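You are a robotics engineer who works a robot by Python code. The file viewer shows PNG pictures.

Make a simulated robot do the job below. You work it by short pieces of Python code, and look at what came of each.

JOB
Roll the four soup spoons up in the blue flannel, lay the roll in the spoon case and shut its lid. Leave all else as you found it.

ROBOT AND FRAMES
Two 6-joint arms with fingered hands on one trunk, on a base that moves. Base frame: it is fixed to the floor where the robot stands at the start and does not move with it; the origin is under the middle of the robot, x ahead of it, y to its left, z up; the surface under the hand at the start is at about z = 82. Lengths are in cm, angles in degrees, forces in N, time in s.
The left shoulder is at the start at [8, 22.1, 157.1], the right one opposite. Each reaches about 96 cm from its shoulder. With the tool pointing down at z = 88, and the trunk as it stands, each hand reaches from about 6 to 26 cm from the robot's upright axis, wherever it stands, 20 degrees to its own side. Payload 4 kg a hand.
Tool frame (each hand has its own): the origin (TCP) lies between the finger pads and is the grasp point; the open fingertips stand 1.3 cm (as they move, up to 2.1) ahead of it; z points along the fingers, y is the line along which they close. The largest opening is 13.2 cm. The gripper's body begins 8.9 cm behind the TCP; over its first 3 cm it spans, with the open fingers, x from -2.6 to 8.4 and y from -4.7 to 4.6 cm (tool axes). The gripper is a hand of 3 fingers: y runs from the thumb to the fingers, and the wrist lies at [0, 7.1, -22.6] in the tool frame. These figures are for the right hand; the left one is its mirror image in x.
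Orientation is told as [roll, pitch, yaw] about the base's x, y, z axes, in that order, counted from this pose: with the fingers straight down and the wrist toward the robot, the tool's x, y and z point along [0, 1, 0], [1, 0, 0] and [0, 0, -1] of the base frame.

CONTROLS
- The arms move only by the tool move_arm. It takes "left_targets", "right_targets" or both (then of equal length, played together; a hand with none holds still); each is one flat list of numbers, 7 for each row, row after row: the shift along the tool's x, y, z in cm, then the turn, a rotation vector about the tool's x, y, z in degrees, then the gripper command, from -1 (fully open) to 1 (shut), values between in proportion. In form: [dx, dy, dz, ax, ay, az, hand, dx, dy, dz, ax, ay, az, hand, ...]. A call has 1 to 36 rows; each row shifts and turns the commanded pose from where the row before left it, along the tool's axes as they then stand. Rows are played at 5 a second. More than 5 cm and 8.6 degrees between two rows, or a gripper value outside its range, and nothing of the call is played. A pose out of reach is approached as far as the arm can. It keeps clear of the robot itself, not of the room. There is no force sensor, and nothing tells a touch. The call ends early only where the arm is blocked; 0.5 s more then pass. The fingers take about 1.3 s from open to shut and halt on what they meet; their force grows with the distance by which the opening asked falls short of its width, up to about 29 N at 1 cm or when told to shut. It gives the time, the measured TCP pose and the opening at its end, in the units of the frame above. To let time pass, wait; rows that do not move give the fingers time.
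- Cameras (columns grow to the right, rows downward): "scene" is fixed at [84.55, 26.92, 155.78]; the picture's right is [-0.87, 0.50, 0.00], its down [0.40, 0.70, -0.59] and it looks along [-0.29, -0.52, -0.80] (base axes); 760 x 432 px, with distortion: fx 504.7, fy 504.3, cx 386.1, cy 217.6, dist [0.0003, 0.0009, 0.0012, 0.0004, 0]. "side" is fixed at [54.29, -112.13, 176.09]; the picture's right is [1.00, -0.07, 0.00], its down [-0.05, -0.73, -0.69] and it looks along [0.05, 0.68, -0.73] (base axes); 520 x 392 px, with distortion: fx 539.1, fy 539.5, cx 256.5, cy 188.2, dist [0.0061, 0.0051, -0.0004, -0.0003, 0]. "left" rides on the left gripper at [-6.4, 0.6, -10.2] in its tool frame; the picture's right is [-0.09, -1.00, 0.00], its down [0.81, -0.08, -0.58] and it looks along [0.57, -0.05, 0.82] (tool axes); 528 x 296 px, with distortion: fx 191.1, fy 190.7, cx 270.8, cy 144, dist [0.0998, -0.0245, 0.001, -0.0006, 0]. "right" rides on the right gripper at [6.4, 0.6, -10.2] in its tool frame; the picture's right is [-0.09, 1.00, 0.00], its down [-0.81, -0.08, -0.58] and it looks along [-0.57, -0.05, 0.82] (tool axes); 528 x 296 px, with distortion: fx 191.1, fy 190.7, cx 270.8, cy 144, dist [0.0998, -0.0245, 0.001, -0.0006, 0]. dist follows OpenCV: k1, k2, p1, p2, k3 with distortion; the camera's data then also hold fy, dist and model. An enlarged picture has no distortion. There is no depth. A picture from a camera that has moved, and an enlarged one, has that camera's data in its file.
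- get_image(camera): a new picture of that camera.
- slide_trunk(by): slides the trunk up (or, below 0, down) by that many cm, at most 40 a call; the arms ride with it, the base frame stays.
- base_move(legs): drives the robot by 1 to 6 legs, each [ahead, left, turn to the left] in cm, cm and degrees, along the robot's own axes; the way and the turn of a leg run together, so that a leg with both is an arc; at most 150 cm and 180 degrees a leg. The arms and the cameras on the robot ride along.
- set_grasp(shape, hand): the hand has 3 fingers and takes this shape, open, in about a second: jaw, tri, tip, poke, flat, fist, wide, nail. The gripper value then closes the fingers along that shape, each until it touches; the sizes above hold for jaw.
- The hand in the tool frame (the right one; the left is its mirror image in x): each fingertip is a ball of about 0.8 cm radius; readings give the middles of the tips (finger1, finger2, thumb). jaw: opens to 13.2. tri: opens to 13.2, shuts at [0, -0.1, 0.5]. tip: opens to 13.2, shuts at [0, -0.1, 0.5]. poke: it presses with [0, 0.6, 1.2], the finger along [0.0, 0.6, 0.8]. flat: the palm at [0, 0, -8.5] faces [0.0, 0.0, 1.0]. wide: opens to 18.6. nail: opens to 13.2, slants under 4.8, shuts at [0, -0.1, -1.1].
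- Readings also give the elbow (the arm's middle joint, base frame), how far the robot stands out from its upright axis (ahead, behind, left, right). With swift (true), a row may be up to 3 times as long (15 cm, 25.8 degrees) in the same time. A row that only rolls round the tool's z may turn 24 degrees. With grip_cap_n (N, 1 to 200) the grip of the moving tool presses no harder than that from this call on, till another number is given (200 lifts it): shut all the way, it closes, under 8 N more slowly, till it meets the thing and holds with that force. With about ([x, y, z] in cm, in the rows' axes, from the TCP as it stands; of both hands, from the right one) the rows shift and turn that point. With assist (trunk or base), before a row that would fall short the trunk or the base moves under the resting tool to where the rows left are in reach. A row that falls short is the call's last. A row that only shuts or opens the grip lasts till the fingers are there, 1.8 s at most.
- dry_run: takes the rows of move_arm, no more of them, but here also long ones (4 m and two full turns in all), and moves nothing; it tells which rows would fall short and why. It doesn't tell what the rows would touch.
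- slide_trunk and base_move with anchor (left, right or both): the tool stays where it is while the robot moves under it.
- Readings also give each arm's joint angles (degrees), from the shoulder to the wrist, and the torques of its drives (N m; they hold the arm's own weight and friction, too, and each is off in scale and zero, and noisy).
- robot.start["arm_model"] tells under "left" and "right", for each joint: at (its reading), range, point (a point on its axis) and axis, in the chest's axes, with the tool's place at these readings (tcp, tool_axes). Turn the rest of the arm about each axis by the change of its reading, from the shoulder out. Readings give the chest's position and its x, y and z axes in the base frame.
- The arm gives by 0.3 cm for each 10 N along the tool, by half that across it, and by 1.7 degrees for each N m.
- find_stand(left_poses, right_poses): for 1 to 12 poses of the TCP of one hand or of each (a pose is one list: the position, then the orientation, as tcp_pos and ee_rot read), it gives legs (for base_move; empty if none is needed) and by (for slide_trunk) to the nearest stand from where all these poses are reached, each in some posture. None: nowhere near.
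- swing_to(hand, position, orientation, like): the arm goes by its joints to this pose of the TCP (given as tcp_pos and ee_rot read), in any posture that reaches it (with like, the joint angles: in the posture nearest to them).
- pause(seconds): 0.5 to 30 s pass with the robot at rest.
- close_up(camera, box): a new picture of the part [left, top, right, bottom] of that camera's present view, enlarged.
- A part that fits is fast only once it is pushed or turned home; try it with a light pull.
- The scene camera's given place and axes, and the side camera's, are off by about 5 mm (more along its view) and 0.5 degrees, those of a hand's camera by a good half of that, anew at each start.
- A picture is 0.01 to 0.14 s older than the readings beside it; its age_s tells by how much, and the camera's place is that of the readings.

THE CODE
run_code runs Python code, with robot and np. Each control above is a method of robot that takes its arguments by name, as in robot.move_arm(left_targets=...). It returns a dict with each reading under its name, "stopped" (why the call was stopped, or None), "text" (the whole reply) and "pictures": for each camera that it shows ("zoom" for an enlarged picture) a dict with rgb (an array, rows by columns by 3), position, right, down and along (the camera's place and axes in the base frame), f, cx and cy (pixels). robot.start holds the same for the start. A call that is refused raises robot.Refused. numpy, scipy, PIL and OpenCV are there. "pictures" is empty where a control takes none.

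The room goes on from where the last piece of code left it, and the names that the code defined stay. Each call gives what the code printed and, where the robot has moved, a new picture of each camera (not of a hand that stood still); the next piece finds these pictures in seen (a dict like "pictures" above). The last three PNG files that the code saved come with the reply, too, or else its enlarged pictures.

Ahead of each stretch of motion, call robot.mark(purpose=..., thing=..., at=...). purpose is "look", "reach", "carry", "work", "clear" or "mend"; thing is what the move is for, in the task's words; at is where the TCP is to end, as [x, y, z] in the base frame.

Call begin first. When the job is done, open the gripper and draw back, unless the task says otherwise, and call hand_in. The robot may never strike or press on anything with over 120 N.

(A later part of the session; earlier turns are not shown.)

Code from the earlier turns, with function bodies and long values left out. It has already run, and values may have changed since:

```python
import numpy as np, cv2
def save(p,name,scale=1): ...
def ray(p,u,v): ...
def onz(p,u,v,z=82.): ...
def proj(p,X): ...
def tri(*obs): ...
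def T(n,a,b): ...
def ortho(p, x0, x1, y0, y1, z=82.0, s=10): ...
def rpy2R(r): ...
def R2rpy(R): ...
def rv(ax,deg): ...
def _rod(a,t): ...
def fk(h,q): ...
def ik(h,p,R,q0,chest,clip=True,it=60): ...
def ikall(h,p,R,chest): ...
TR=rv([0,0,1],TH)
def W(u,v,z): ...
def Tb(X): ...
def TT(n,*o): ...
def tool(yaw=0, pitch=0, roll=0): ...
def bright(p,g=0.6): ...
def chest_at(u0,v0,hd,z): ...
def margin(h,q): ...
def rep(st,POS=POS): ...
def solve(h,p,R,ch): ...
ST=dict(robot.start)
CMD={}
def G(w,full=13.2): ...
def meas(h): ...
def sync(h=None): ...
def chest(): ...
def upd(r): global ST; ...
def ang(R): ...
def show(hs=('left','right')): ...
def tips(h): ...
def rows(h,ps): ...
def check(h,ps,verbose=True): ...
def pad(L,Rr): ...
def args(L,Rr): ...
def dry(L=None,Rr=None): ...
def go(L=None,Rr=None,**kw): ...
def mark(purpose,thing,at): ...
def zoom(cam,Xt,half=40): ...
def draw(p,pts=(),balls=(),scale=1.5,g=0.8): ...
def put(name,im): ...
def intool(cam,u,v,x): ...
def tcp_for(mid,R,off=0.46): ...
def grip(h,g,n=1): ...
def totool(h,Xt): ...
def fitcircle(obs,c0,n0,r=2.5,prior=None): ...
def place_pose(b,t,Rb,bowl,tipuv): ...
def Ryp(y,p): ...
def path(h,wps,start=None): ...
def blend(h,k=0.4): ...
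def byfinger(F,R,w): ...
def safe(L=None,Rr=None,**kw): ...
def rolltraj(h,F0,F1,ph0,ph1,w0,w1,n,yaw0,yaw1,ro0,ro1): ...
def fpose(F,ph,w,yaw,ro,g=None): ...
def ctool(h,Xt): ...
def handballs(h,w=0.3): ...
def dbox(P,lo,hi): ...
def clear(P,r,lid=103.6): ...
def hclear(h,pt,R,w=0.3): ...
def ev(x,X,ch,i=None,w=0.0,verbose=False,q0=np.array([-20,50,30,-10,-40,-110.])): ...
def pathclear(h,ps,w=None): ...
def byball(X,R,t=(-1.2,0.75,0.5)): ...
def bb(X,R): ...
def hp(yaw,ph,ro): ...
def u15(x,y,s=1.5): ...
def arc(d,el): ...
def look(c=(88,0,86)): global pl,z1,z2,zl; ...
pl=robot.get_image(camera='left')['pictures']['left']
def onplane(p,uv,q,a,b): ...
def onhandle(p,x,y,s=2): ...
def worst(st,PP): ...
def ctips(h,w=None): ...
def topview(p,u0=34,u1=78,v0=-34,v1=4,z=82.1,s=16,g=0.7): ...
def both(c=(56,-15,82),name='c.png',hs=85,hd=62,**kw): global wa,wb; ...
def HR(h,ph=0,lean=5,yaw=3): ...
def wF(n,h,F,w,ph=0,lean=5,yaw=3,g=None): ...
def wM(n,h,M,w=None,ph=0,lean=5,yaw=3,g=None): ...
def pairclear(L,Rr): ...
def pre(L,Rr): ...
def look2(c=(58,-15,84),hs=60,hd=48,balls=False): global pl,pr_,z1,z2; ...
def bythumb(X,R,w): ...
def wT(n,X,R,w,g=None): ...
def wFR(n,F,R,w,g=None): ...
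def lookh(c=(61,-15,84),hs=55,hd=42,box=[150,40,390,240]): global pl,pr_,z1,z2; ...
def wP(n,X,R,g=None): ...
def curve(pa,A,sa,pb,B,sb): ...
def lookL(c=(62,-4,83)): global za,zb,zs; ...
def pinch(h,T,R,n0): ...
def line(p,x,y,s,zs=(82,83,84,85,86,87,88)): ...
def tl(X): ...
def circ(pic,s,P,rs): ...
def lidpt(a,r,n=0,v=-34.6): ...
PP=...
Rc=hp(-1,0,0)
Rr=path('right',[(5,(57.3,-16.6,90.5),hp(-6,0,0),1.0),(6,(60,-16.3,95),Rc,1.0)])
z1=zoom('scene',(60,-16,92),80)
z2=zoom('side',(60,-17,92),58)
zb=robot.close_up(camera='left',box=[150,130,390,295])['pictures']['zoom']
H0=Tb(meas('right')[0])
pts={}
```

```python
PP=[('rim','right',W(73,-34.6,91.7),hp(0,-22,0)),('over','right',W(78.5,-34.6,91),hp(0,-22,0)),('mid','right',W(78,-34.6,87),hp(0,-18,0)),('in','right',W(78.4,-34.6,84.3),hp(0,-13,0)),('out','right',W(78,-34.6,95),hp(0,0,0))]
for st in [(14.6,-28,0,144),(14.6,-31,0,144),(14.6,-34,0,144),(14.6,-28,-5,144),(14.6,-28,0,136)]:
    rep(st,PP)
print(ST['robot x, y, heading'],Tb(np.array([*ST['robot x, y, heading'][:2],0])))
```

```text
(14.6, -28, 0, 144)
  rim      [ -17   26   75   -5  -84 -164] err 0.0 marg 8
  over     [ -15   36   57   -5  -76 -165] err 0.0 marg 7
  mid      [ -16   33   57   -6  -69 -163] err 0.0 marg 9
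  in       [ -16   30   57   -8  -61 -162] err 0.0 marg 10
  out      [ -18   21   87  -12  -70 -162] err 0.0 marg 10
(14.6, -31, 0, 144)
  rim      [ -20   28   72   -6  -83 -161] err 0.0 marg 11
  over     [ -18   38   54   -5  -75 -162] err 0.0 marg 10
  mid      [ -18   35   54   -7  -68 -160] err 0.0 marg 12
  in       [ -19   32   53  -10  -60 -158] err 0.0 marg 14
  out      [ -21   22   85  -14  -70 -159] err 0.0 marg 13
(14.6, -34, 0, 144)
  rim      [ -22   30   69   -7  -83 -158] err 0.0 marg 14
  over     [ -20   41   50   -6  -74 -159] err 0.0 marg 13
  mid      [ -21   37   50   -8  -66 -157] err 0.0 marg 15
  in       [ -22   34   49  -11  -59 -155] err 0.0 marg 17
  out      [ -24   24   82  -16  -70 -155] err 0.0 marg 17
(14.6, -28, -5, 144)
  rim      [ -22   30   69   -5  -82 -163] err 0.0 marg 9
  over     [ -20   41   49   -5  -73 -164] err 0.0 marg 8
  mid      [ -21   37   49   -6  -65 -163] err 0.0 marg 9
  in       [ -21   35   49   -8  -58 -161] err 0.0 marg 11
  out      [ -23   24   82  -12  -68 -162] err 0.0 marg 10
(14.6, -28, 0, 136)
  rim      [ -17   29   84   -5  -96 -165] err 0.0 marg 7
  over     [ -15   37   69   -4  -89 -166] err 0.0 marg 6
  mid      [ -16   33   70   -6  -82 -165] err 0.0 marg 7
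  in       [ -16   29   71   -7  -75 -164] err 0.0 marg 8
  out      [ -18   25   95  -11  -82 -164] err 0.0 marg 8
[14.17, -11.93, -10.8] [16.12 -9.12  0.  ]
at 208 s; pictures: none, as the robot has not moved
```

```python
mark('carry','roll of flannel with the spoons',(58.5,-35.9,94.8))
r=upd(robot.base_move(legs=[[-1.5,-19.5,0]]))
print(r['text'])
sync();show()
print(Tb(np.array([*ST['robot x, y, heading'][:2],0])))
z1=zoom('scene',(68,-34,91),95);z2=zoom('side',(68,-35,91),85);zb=robot.get_image(camera='left')['pictures']['left']
put('a.png',draw(z1,g=0.55));put('b.png',draw(z2,scale=2,g=0.55));put('c.png',draw(zb,scale=2,g=0.55))
```

```text
t: 215.3
left_tcp_pos: [55.36, -20.9, 92.92]
left_ee_rot: [5.9, -0.1, 177.3]
left_width: 3.85
left_shape: jaw
left_fingertips: [[-1.18, 2.81, 0.43], [1.28, 2.77, 0.59], [0.01, -2.97, 0.4]]
left_joint angles: [-6.2, -13.1, 0.0, 124.1, -5.0, -71.0, -163.7]
left_joint torques: [0.58, 3.86, 0.7, 8.36, 0.03, 0.5, -0.02]
left_elbow: [16.4, -8.87, 106.6]
right_tcp_pos: [50.81, -45.92, 94.76]
right_ee_rot: [-0.3, 0.0, 168.5]
right_width: 0.36
right_shape: jaw
right_fingertips: [[1.28, 0.74, 0.36], [-1.14, 0.63, 0.36], [0.07, -0.62, 0.22]]
right_joint angles: [-26.7, -6.4, 0.0, 121.3, -17.5, -78.7, -154.5]
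right_joint torques: [0.48, 8.02, 1.05, 8.77, -0.23, 0.58, 0.0]
right_elbow: [12.23, -53.62, 106.56]
trunk travel left (down, up): [-69.4, 14.6]
robot x, y, heading: [9.14, -29.7, -10.6]
stands out: [50.6, 29.0, 30.1, 31.6]
chest position: [9.21, -30.34, 144.23]
chest axes: [[0.9826, -0.1859, -0.0018], [0.1858, 0.9826, -0.0008], [0.0019, 0.0005, 1.0]]
left tab [ 58.26 -10.36  92.92] err [0. 0. 0.] 0.0deg w 3.85 q [  -6  -13  124   -5  -71 -164] tips [[-1.18, 2.81, 0.43], [1.28, 2.77, 0.59], [0.01, -2.97, 0.4]]
right tab [ 58.39 -35.79  94.76] err [0. 0. 0.] 0.0deg w 0.36 q [ -27   -6  121  -18  -79 -154] tips [[1.28, 0.74, 0.36], [-1.14, 0.63, 0.36], [0.07, -0.62, 0.22]]
t 215.3
[ 14.45 -27.51   0.  ]
at 215 s; pictures: scene, right, left, side, a.png, b.png, c.png
```

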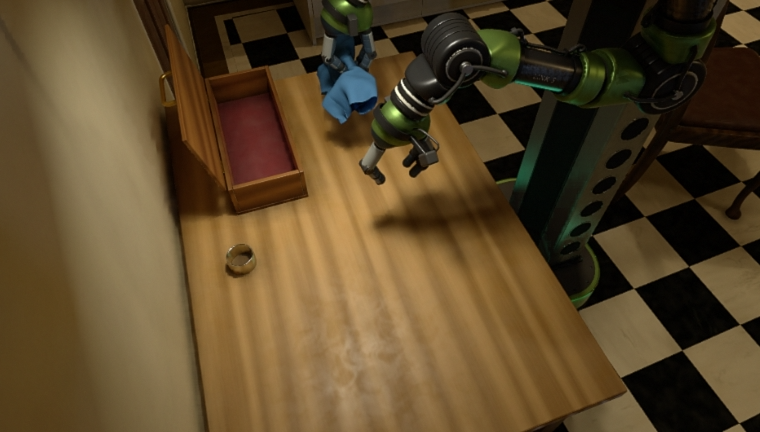

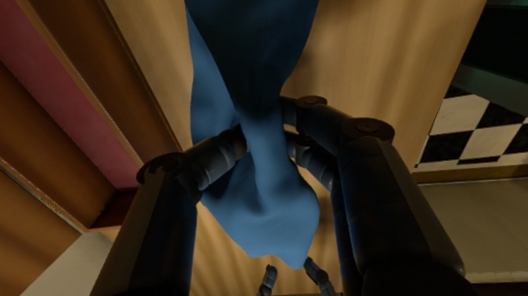

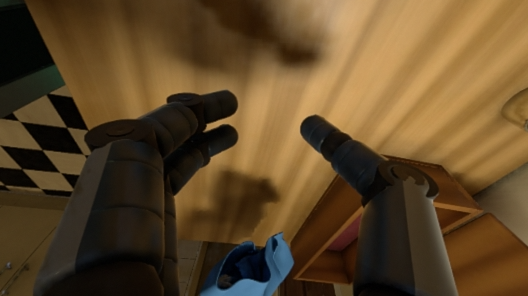

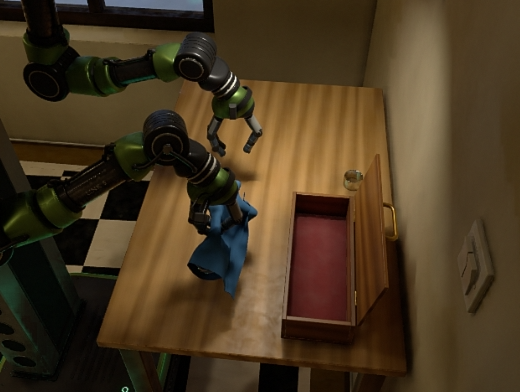

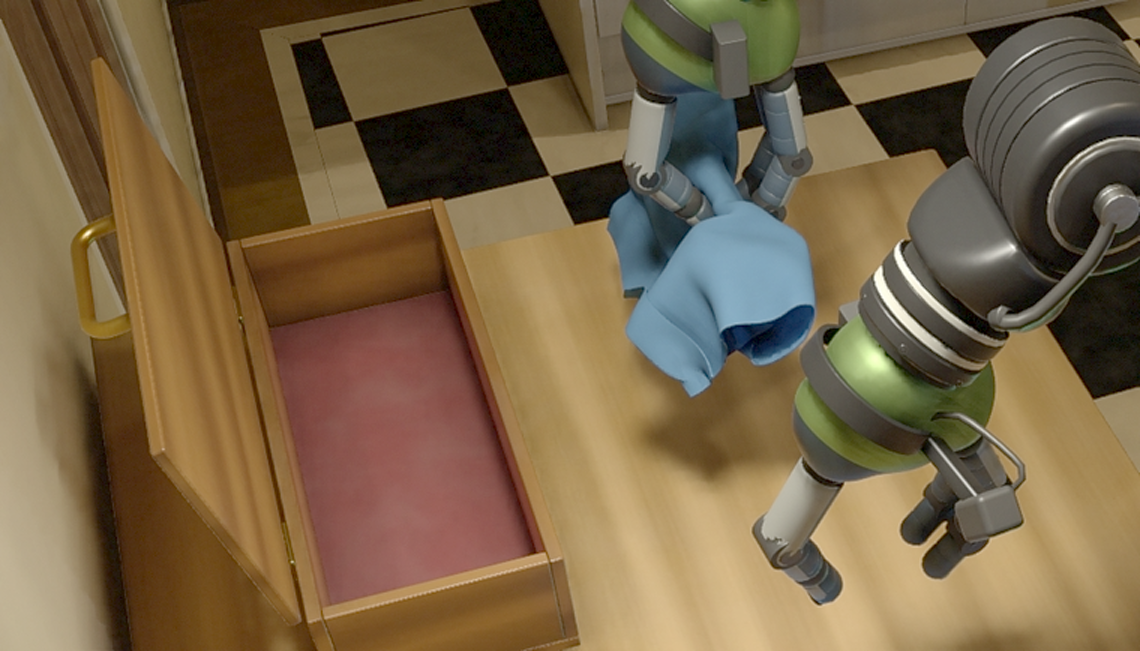

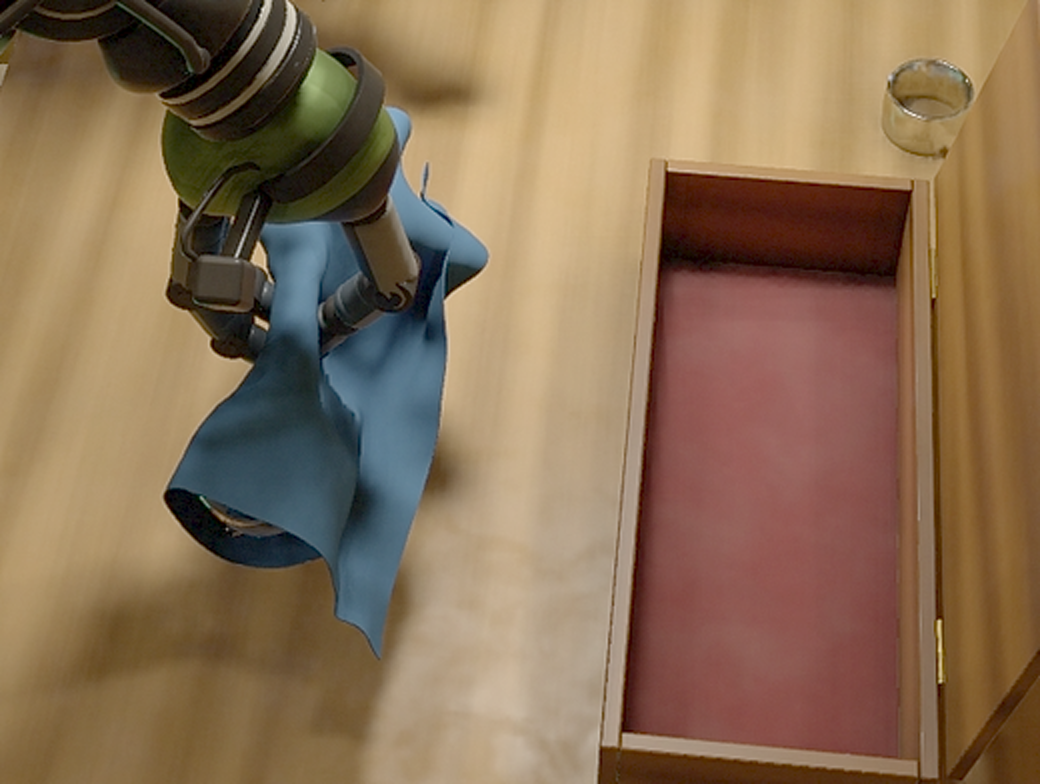

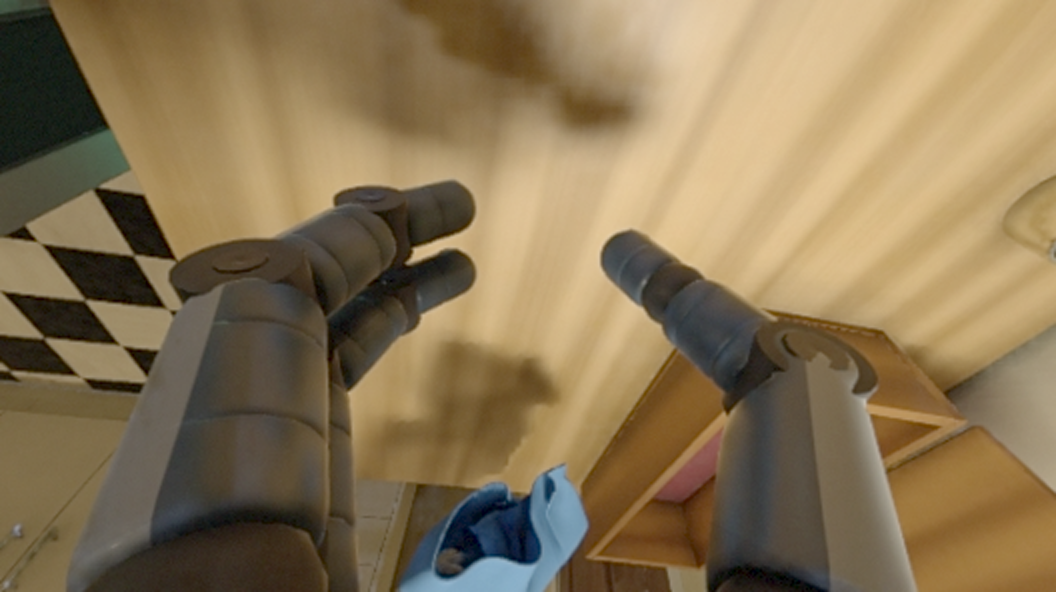

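```python
p,R=meas('right')
K=TT('thumb knuckle',(z1,*u15(647,182)),(z2,*u15(396,299,2)));print(R.T@(W(*K)-p))
TT('front-left inner',(z1,*u15(546,553)),(z2,*u15(666,171,2)))
TT('front-right inner',(z1,*u15(433,207)),(z2,*u15(622,733,2)))
TT('back-left inner',(z1,*u15(324,607)),(z2,*u15(912,191,2)))
TT('back-right inner',(z1,*u15(242,248)),(z2,*u15(918,760,2)))
TT('floor back-left?',(z1,*u15(271,327)),(z2,*u15(897,757,2)))
print(line(z1,271,327,1.5,zs=(82,82.5,83,83.5)));print(line(z1,447,291,1.5,zs=(82,82.5,83,83.5)))
```

```text
thumb knuckle base [ 54.97 -46.85  97.92] table [ 62.65 -35.94  97.92] [0.2, 0.2]
[ 0.07 -4.26 -3.16]
front-left inner base [ 68.4  -32.59  89.17] table [ 73.23 -19.46  89.17] [0.03, 0.03]
front-right inner base [ 62.98 -62.35  89.18] table [ 73.37 -49.7   89.18] [0.17, 0.17]
back-left inner base [ 79.73 -34.75  89.27] table [ 84.76 -19.49  89.27] [0.11, 0.11]
back-right inner base [ 74.41 -64.35  89.2 ] table [ 84.98 -49.56  89.2 ] [0.11, 0.11]
floor back-left? base [ 74.58 -61.85  85.01] table [ 84.68 -47.07  85.01] [0.09, 0.09]
[[ 84.87 -50.84  82.  ]
 [ 84.82 -50.21  82.5 ]
 [ 84.78 -49.58  83.  ]
 [ 84.73 -48.95  83.5 ]]
[[ 73.5  -50.61  82.  ]
 [ 73.53 -49.99  82.5 ]
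 [ 73.56 -49.36  83.  ]
 [ 73.6  -48.73  83.5 ]]
at 215 s; pictures: none, as the robot has not moved
```

```python
mark('carry','roll of flannel with the spoons',(78.8,-34.6,91.2))
Rr=path('right',[(5,(65,-35.2,93.6),hp(0,-13,0),1.0),(5,(72,-34.7,92.2),hp(0.5,-22,0),1.0),(6,(78.8,-34.6,91.3),hp(0.5,-22,0),1.0)])
pre([CMD['left']]*len(Rr),Rr)
r=safe(None,Rr)
def lookc(c=(78,-34.6,88),hs=72,hd=80):
    global z1,z2,pl,pr_
    z1=zoom('scene',c,hs);z2=zoom('side',c,hd)
    pl=robot.close_up(camera='left',box=[230,150,470,295])['pictures']['zoom'];pr_=robot.get_image(camera='right')['pictures']['right']
    put('a.png',draw(z1,g=0.55));put('b.png',draw(z2,scale=2,g=0.55));put('c.png',np.vstack([draw(pl,scale=2,g=0.55),draw(pr_,scale=2,g=0.5)]))
lookc((77,-34.6,91))
```

```text
left {'wall': 32.4, 'case': 13.9, 'lid': 24.3, 'ring': 22.9, 'table': 9.5}
right {'wall': 8.1, 'case': 0.5, 'lid': -0.3, 'ring': 24.1, 'table': 7.8}
hands apart 14.5
right 16 rows; max step 1.6 cm 2.6 deg ik err 0.01 margins [ 82  63  29 149  29   7] end q [ -15   38   54   -4  -75 -165]
["right joints allow a turn about the tool's z of: [60.0, 0.0]"]
right tab [ 78.82 -34.71  91.4 ] err [ 0.02 -0.11  0.1 ] 0.2deg w 0.35 q [ -15   37   57   -4  -76 -165] tips [[1.28, 0.74, 0.36], [-1.14, 0.63, 0.36], [0.07, -0.62, 0.22]]
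t 219.1
at 219 s; pictures: scene, right, side, a.png, b.png, c.png
```

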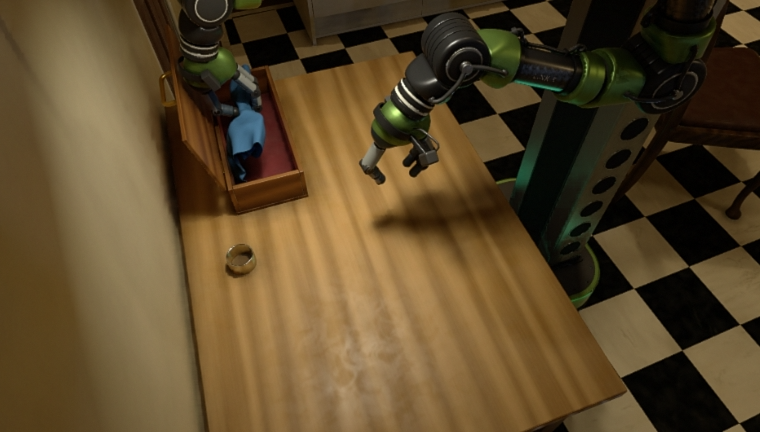

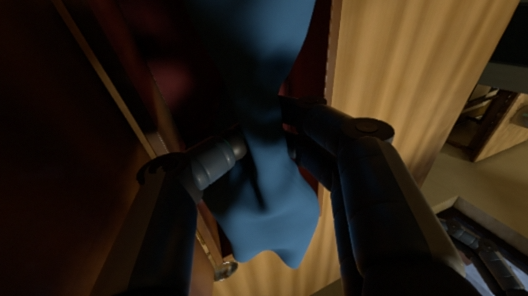

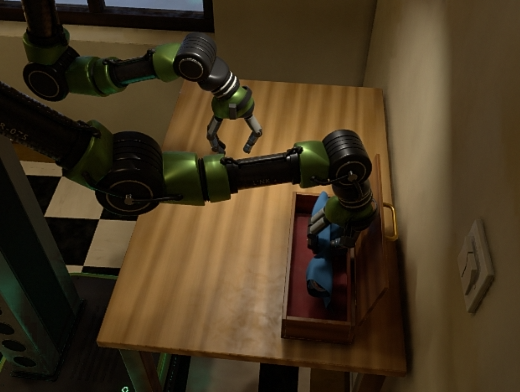

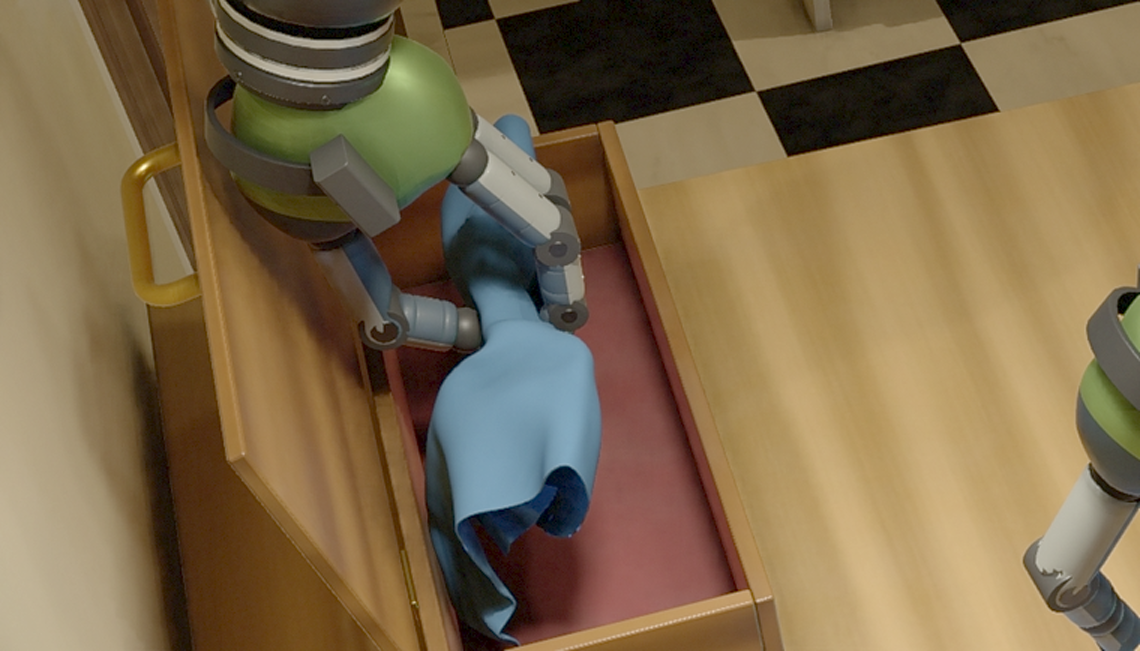

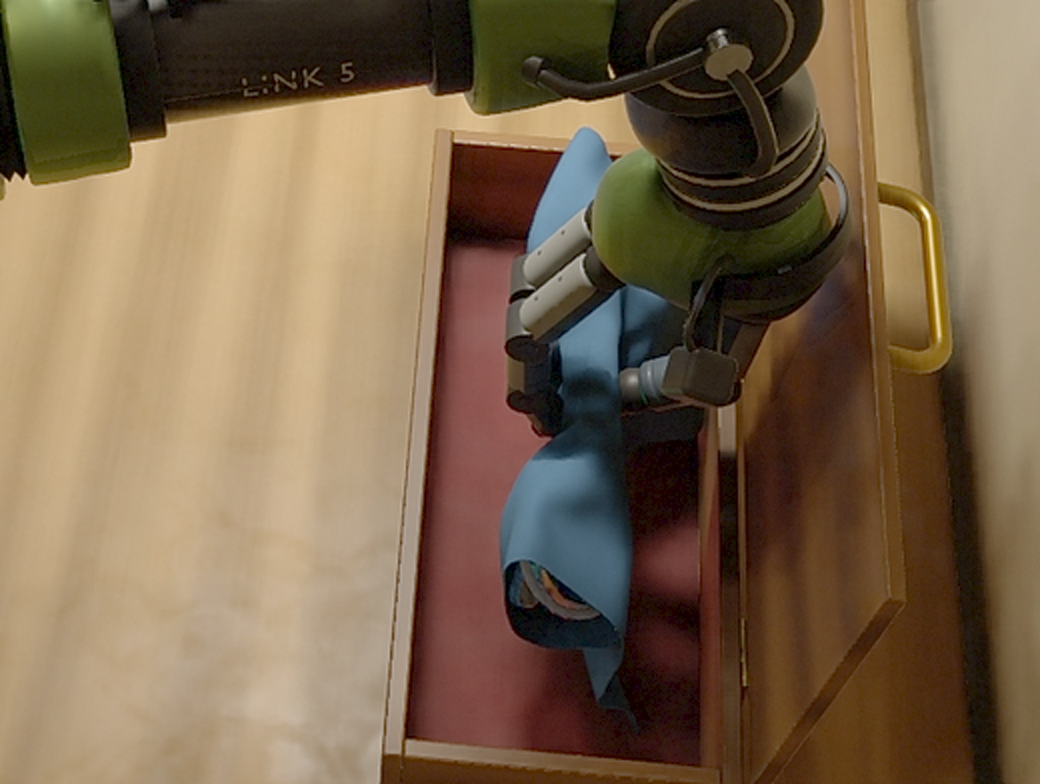

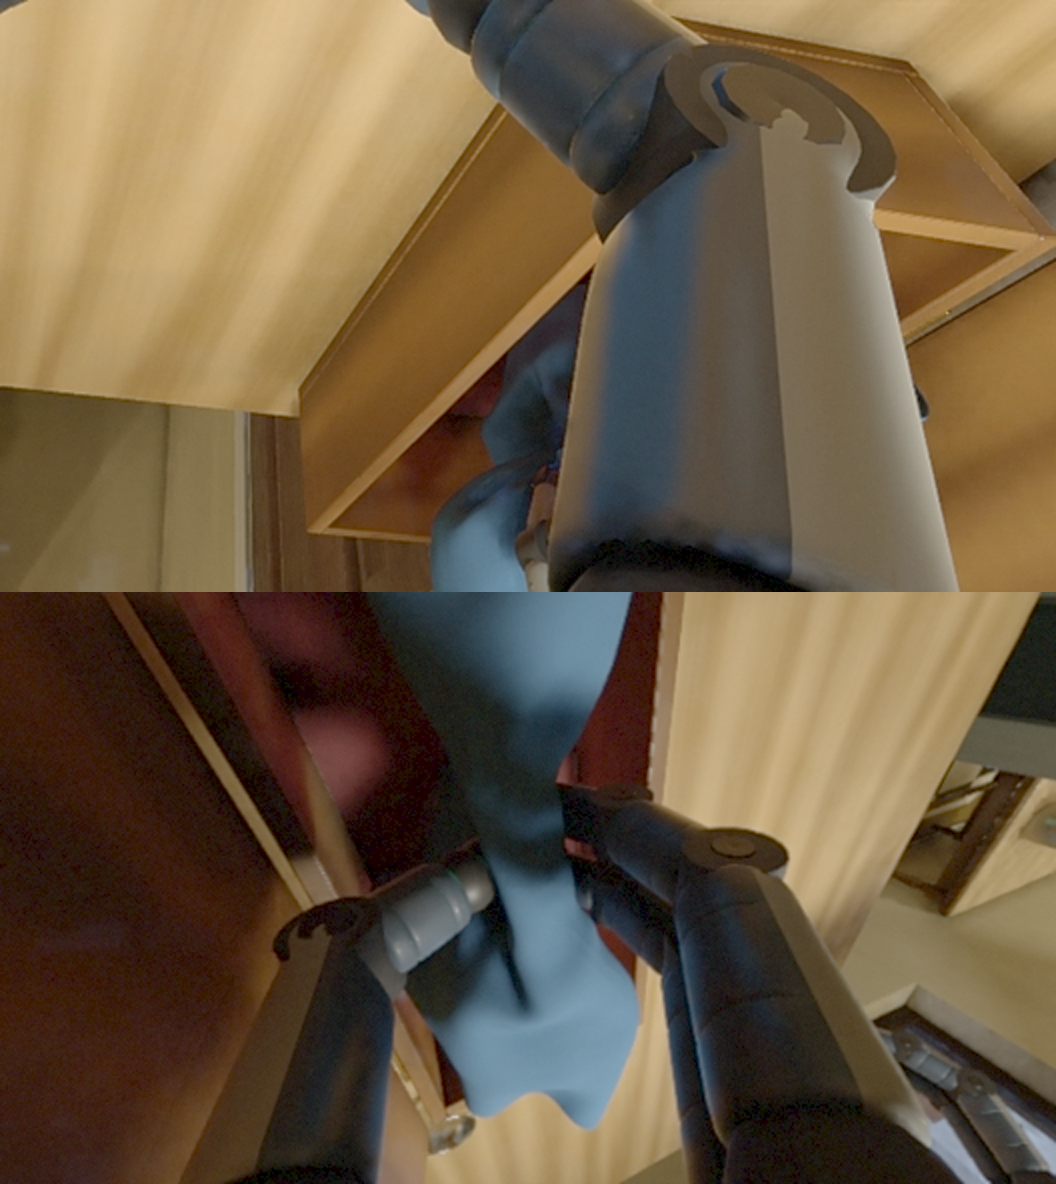

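```python
print('tail R',line(z2,638,735,2,zs=(82.9,83.5,84.5,85.5)))
print('tail L',line(z1,518,643,1.5,zs=(82.9,84,85,86,87,88)))
print('tail L2',line(z1,516,603,1.5,zs=(84,85,86,87,88)))
print('lid corner',line(z1,236,460,1.5,zs=(102,102.3)),line(z2,896,600,2,zs=(102,102.3)))
za=zoom('side',(80,-45,87),36); zc=zoom('scene',(81,-23,88),36)
put('a.png',draw(za,scale=2,g=0.42));put('b.png',draw(zc,g=0.45))
```

```text
tail R [[ 82.65 -44.78  82.9 ]
 [ 82.6  -45.13  83.5 ]
 [ 82.5  -45.73  84.5 ]
 [ 82.41 -46.32  85.5 ]]
tail L [[ 82.64 -25.56  82.9 ]
 [ 82.58 -24.54  84.  ]
 [ 82.51 -23.61  85.  ]
 [ 82.45 -22.68  86.  ]
 [ 82.39 -21.75  87.  ]
 [ 82.33 -20.83  88.  ]]
tail L2 [[ 82.27 -26.77  84.  ]
 [ 82.21 -25.81  85.  ]
 [ 82.16 -24.85  86.  ]
 [ 82.1  -23.89  87.  ]
 [ 82.04 -22.94  88.  ]]
lid corner [[ 88.92 -18.87 102.  ]
 [ 88.86 -18.53 102.3 ]] [[ 89.2  -50.14 102.  ]
 [ 89.14 -50.34 102.3 ]]
at 222 s; pictures: a.png, b.png
```

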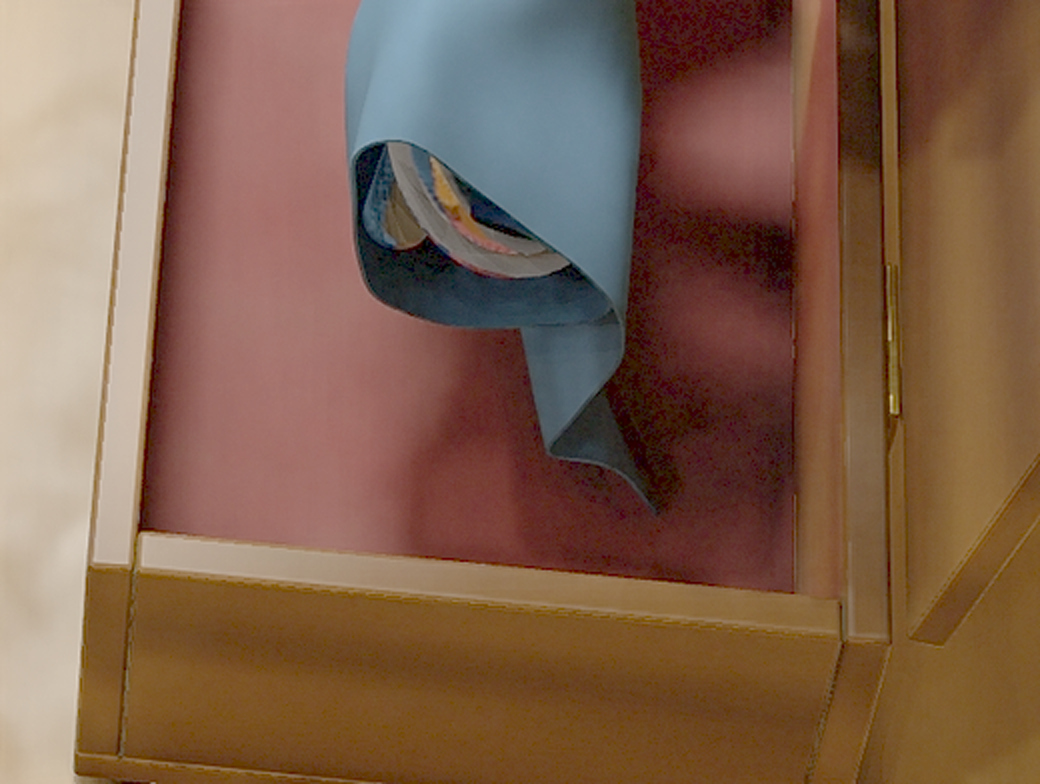

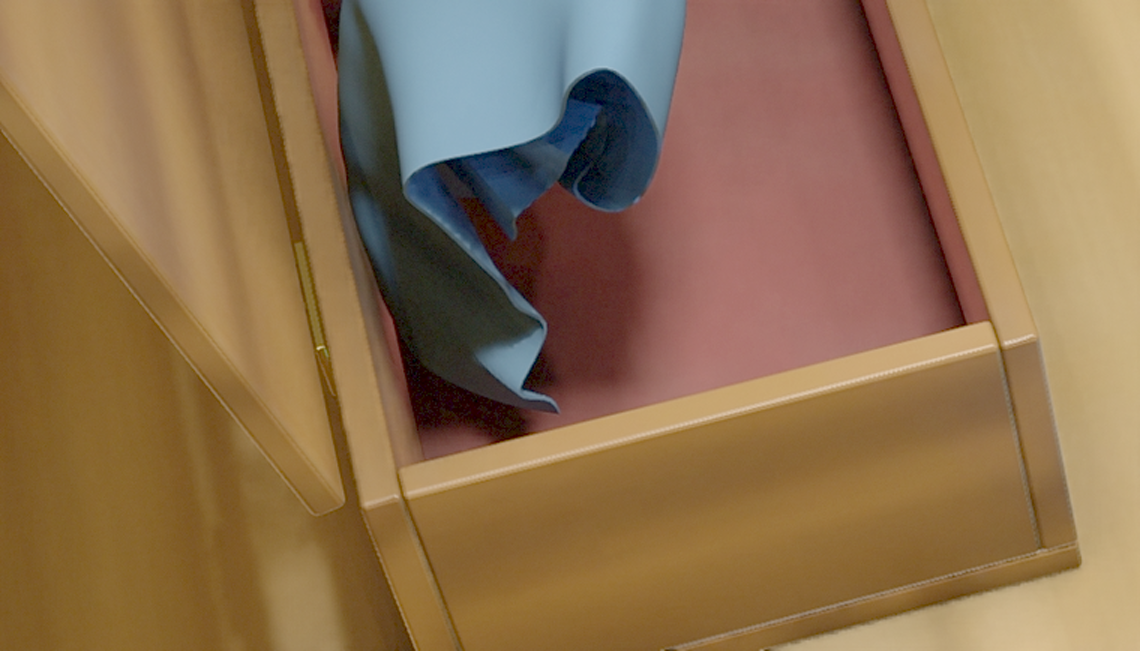

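```python
def hb2(w=0.35):
    o=max(w-0.35,0)/2;k=0.58*o;B=[]
    for x in(-1.2,1.2):
        pts=[(x,0.7+o,0.4,0.85),(x,2.7+o*0.8,-0.6,0.95),(x,4.15+k,-3.5,1.1),(x,3.0,-8.5,1.15)]
        for a,b in zip(pts[:-1],pts[1:]): B+=[tuple(np.array(a)+(np.array(b)-np.array(a))*t) for t in(0,0.25,0.5,0.75)]
        B.append(pts[-1])
    pts=[(0,-0.7-o,0.3,0.85),(0,-2.0-o*.8,-1.2,0.95),(0,-4.15-k,-3.15,1.15),(0,-2.9,-8.7,1.2)]
    for a,b in zip(pts[:-1],pts[1:]): B+=[tuple(np.array(a)+(np.array(b)-np.array(a))*t) for t in(0,0.25,0.5,0.75)]
    B.append(pts[-1])
    B+=[(0,1.8,-11.5,3.0),(0,-1.6,-11.5,3.2),(0,-4.5,-12.3,1.1),(0,0,-14,3.8),(-4,0,-11.5,1.6),(7.3,0.6,-10.5,1.8),(5,0.6,-11.8,1.4),(7,3,-12,1.2),(0,2.4,-16.9,3.7),(0,4.7,-19.7,3.7),(0,7.1,-22.6,6.2)]
    return np.array(B,float)
def cl2(pt,R,w,lid=103.6):
    B=hb2(w);P=np.array(pt)+B[:,:3]@(TR.T@R).T;c=clear(P,B[:,3],lid)
    return dict(front=(dbox(P,[72.4,-50.4,82],[73.2,-18.8,89.25])-B[:,3]).min(),back=(dbox(P,[84.8,-50.4,82],[85.7,-18.8,89.25])-B[:,3]).min(),lid=c['lid'],wall=c['wall'],floor=(P[:,2]-B[:,3]).min()-82.9)
def pc2(ps,w=None,lid=103.6):
    for p,R,g in ps: print(Tb(p),{k:round(float(v),1) for k,v in cl2(Tb(p),R,max((1-g)*6.6,0.35) if w is None else w,lid).items()})
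pc2([CMD['right']])
Rr=path('right',[(4,(78.0,-34.6,88.6),hp(0.5,-19,0),1.0),(4,(78.25,-34.6,85.9),hp(0.3,-12,0),1.0),(3,(78.45,-34.6,84.55),hp(0,-8,0),1.0)])
pc2(Rr)
mark('carry','roll of flannel with the spoons',(78.45,-34.6,84.55))
assert min(min(cl2(Tb(p),R,0.35).values()) for p,R,g in Rr)>0.2
r=safe(None,Rr)
lookc((78,-34.6,87))
```

```text
[ 78.8 -34.6  91.3] {'front': 4.0, 'back': 2.4, 'lid': -0.1, 'wall': 8.3, 'floor': 7.0}
[ 78.62 -34.6   90.81] {'front': 3.4, 'back': 2.1, 'lid': 0.1, 'wall': 8.6, 'floor': 6.5}
[ 78.35 -34.6   90.12] {'front': 2.7, 'back': 1.6, 'lid': 0.3, 'wall': 9.0, 'floor': 5.8}
[ 78.11 -34.6   89.34] {'front': 2.0, 'back': 1.2, 'lid': 0.5, 'wall': 9.4, 'floor': 5.1}
[ 78.  -34.6  88.6] {'front': 1.6, 'back': 0.9, 'lid': 0.6, 'wall': 9.6, 'floor': 4.3}
[ 78.03 -34.6   87.9 ] {'front': 1.4, 'back': 0.8, 'lid': 0.8, 'wall': 9.9, 'floor': 3.7}
[ 78.09 -34.6   87.18] {'front': 1.3, 'back': 0.7, 'lid': 0.9, 'wall': 10.2, 'floor': 3.0}
[ 78.17 -34.6   86.5 ] {'front': 1.1, 'back': 0.7, 'lid': 1.1, 'wall': 10.4, 'floor': 2.3}
[ 78.25 -34.6   85.9 ] {'front': 0.9, 'back': 0.7, 'lid': 1.2, 'wall': 10.7, 'floor': 1.7}
[ 78.33 -34.6   85.34] {'front': 0.6, 'back': 0.7, 'lid': 1.3, 'wall': 10.9, 'floor': 1.2}
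[ 78.4  -34.6   84.84] {'front': 0.6, 'back': 0.6, 'lid': 1.4, 'wall': 11.1, 'floor': 0.7}
[ 78.45 -34.6   84.55] {'front': 0.5, 'back': 0.7, 'lid': 1.6, 'wall': 11.3, 'floor': 0.4}
Traceback (most recent call last):
  File "code153", line 21, in <module>
    assert min(min(cl2(Tb(p),R,0.35).values()) for p,R,g in Rr)>0.2
           ^^^^^^^^^^^^^^^^^^^^^^^^^^^^^^^^^^^^^^^^^^^^^^^^^^^^^^^^
AssertionError
at 222 s; pictures: none, as the robot has not moved
```

```python
Rr=path('right',[(4,(78.0,-34.6,88.6),hp(0.5,-18,0),1.0),(4,(78.3,-34.6,85.9),hp(0.3,-12,0),1.0),(3,(78.5,-34.6,84.55),hp(0,-8,0),1.0)])
r=safe(None,Rr)
print(tips('right'))
lookc((78,-34.6,87))
```

```text
right 11 rows; max step 0.8 cm 1.5 deg ik err 0.02 margins [ 90  87  54 154  40   7] end q [ -17   27   61  -10  -58 -160]
["right joints allow a turn about the tool's z of: [70.0, -10.0]"]
right tab [ 78.55 -34.53  84.89] err [0.05 0.07 0.34] 0.2deg w 0.3 q [ -17   27   63  -11  -59 -160] tips [[1.28, 0.74, 0.36], [-1.14, 0.63, 0.36], [0.07, -0.62, 0.22]]
t 227.1
[[ 77.77 -35.81  84.64]
 [ 77.88 -33.39  84.62]
 [ 79.14 -34.6   84.59]]
at 227 s; pictures: scene, right, side, a.png, b.png, c.png
```

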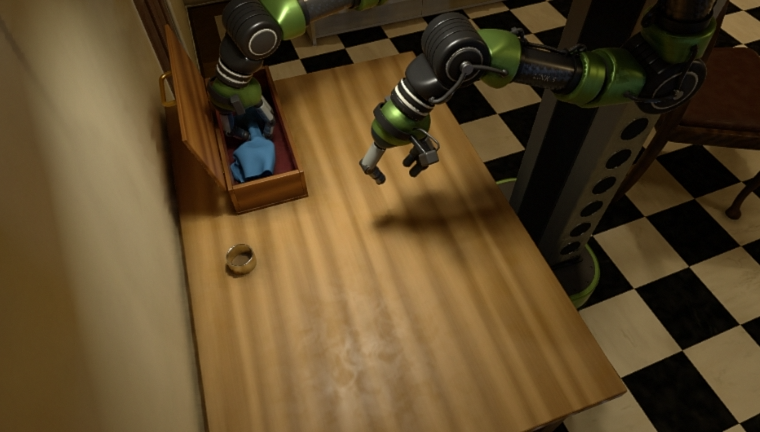

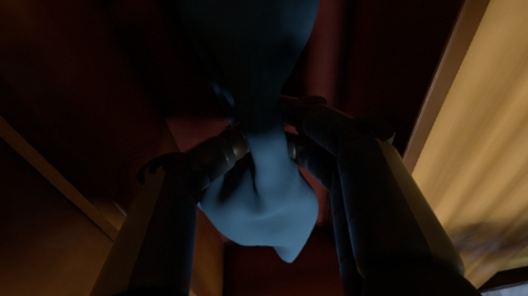

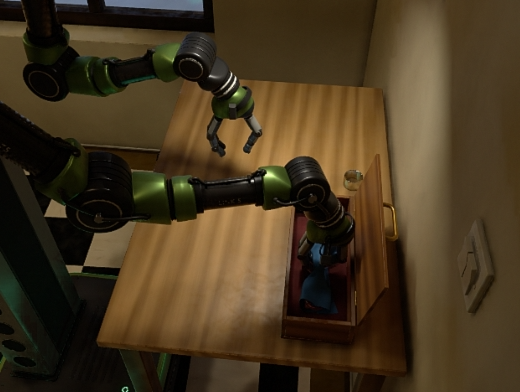

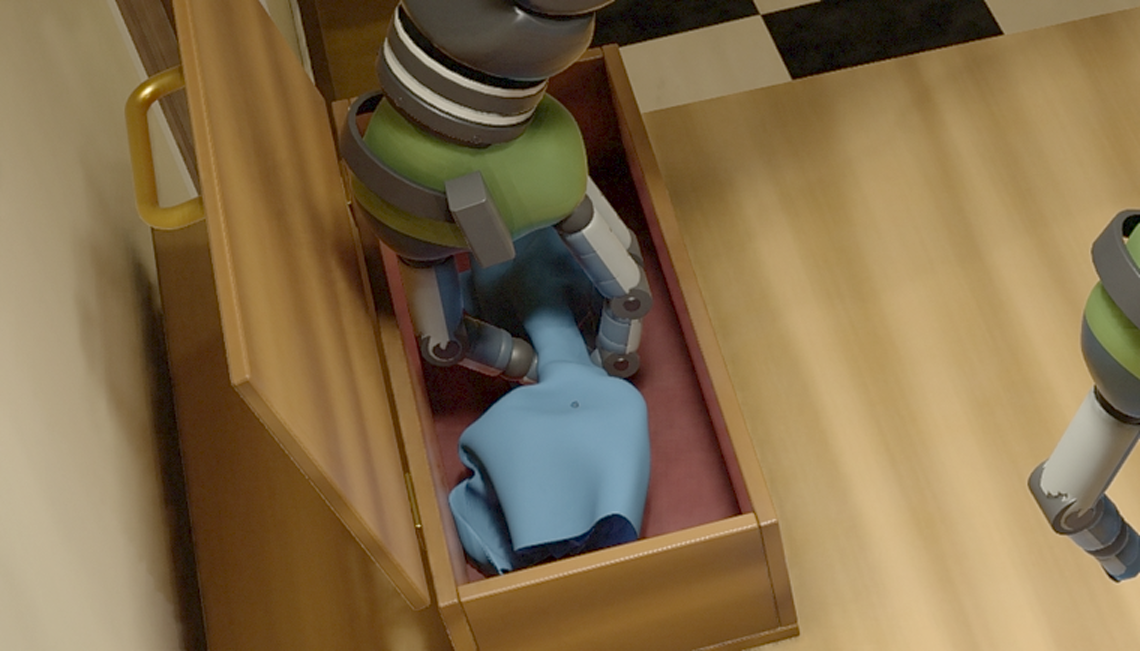

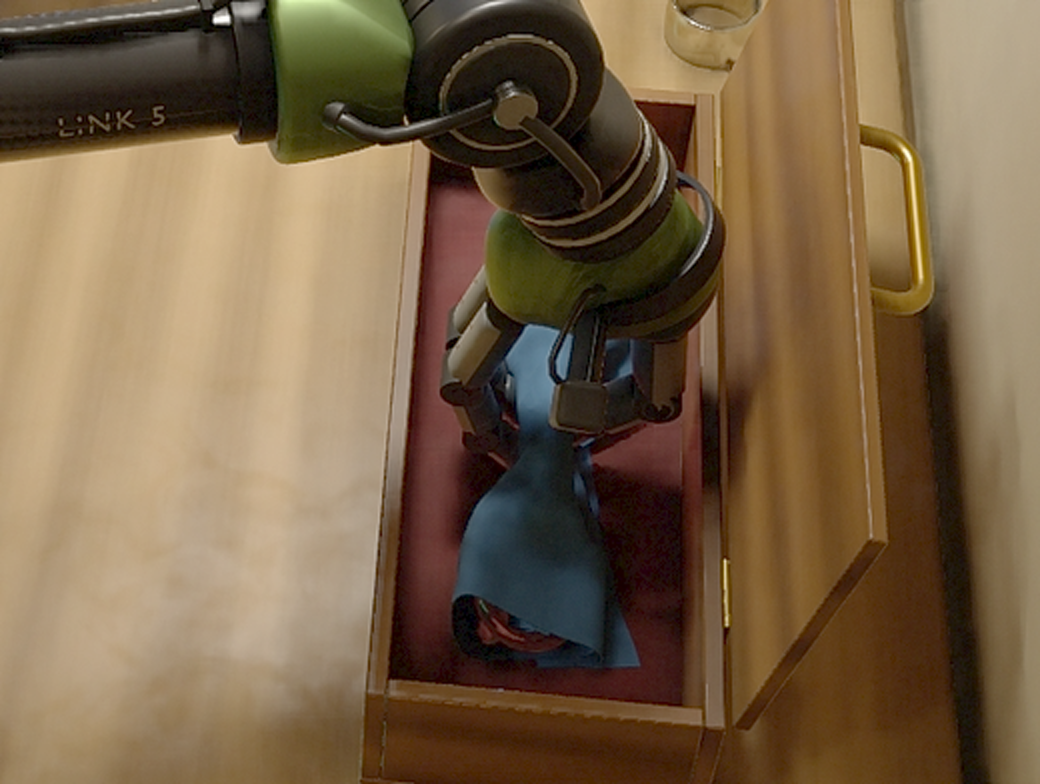

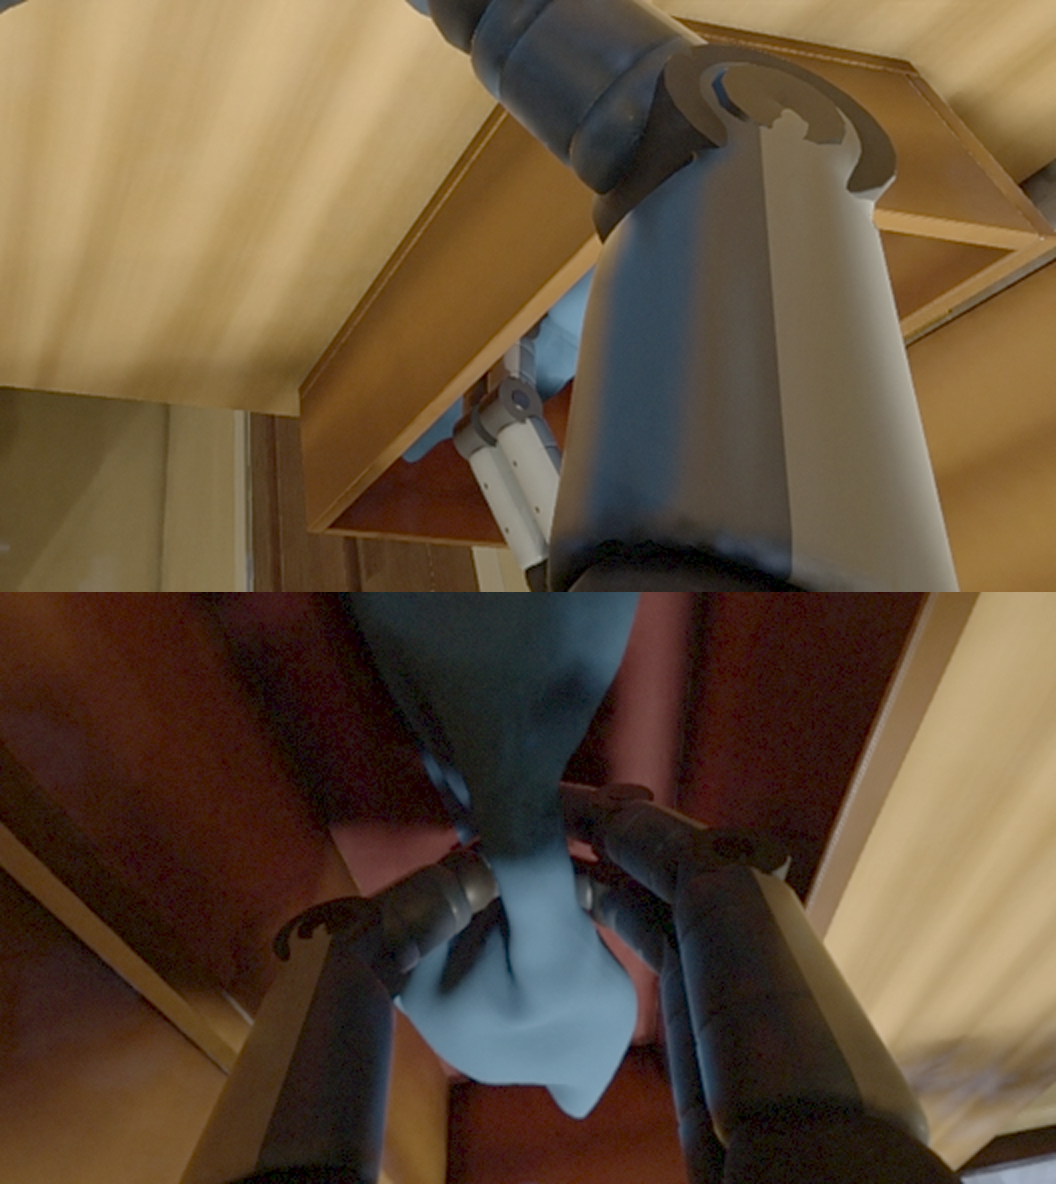

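```python
mark('clear','roll of flannel with the spoons',(78.25,-34.6,84.7))
Rr=path('right',[(2,(78.4,-34.6,84.6),hp(0,-8,0),G(0.8)),(5,(78.28,-34.6,84.65),hp(0,-8,0),G(2.9)),(1,None,None,None)])
r=safe(None,Rr)
print(tips('right'))
lookc((78.5,-34.6,86),hs=55,hd=60)
```

```text
right 8 rows; max step 0.1 cm 0.0 deg ik err 0.01 margins [ 90  93  60 154  56  12] end q [ -17   27   63  -10  -59 -160]
["right joints allow a turn about the tool's z of: [80.0, -10.0]"]
right tab [ 78.32 -34.58  84.69] err [0.04 0.02 0.04] 0.5deg w 2.72 q [ -17   26   63  -11  -59 -160] tips [[1.18, 2.05, 0.46], [-1.16, 2.15, 0.63], [-0.02, -2.19, 0.4]]
t 230.1
[[ 76.22 -35.75  84.54]
 [ 76.1  -33.41  84.38]
 [ 80.43 -34.58  83.97]]
at 230 s; pictures: scene, right, side, a.png, b.png, c.png
```

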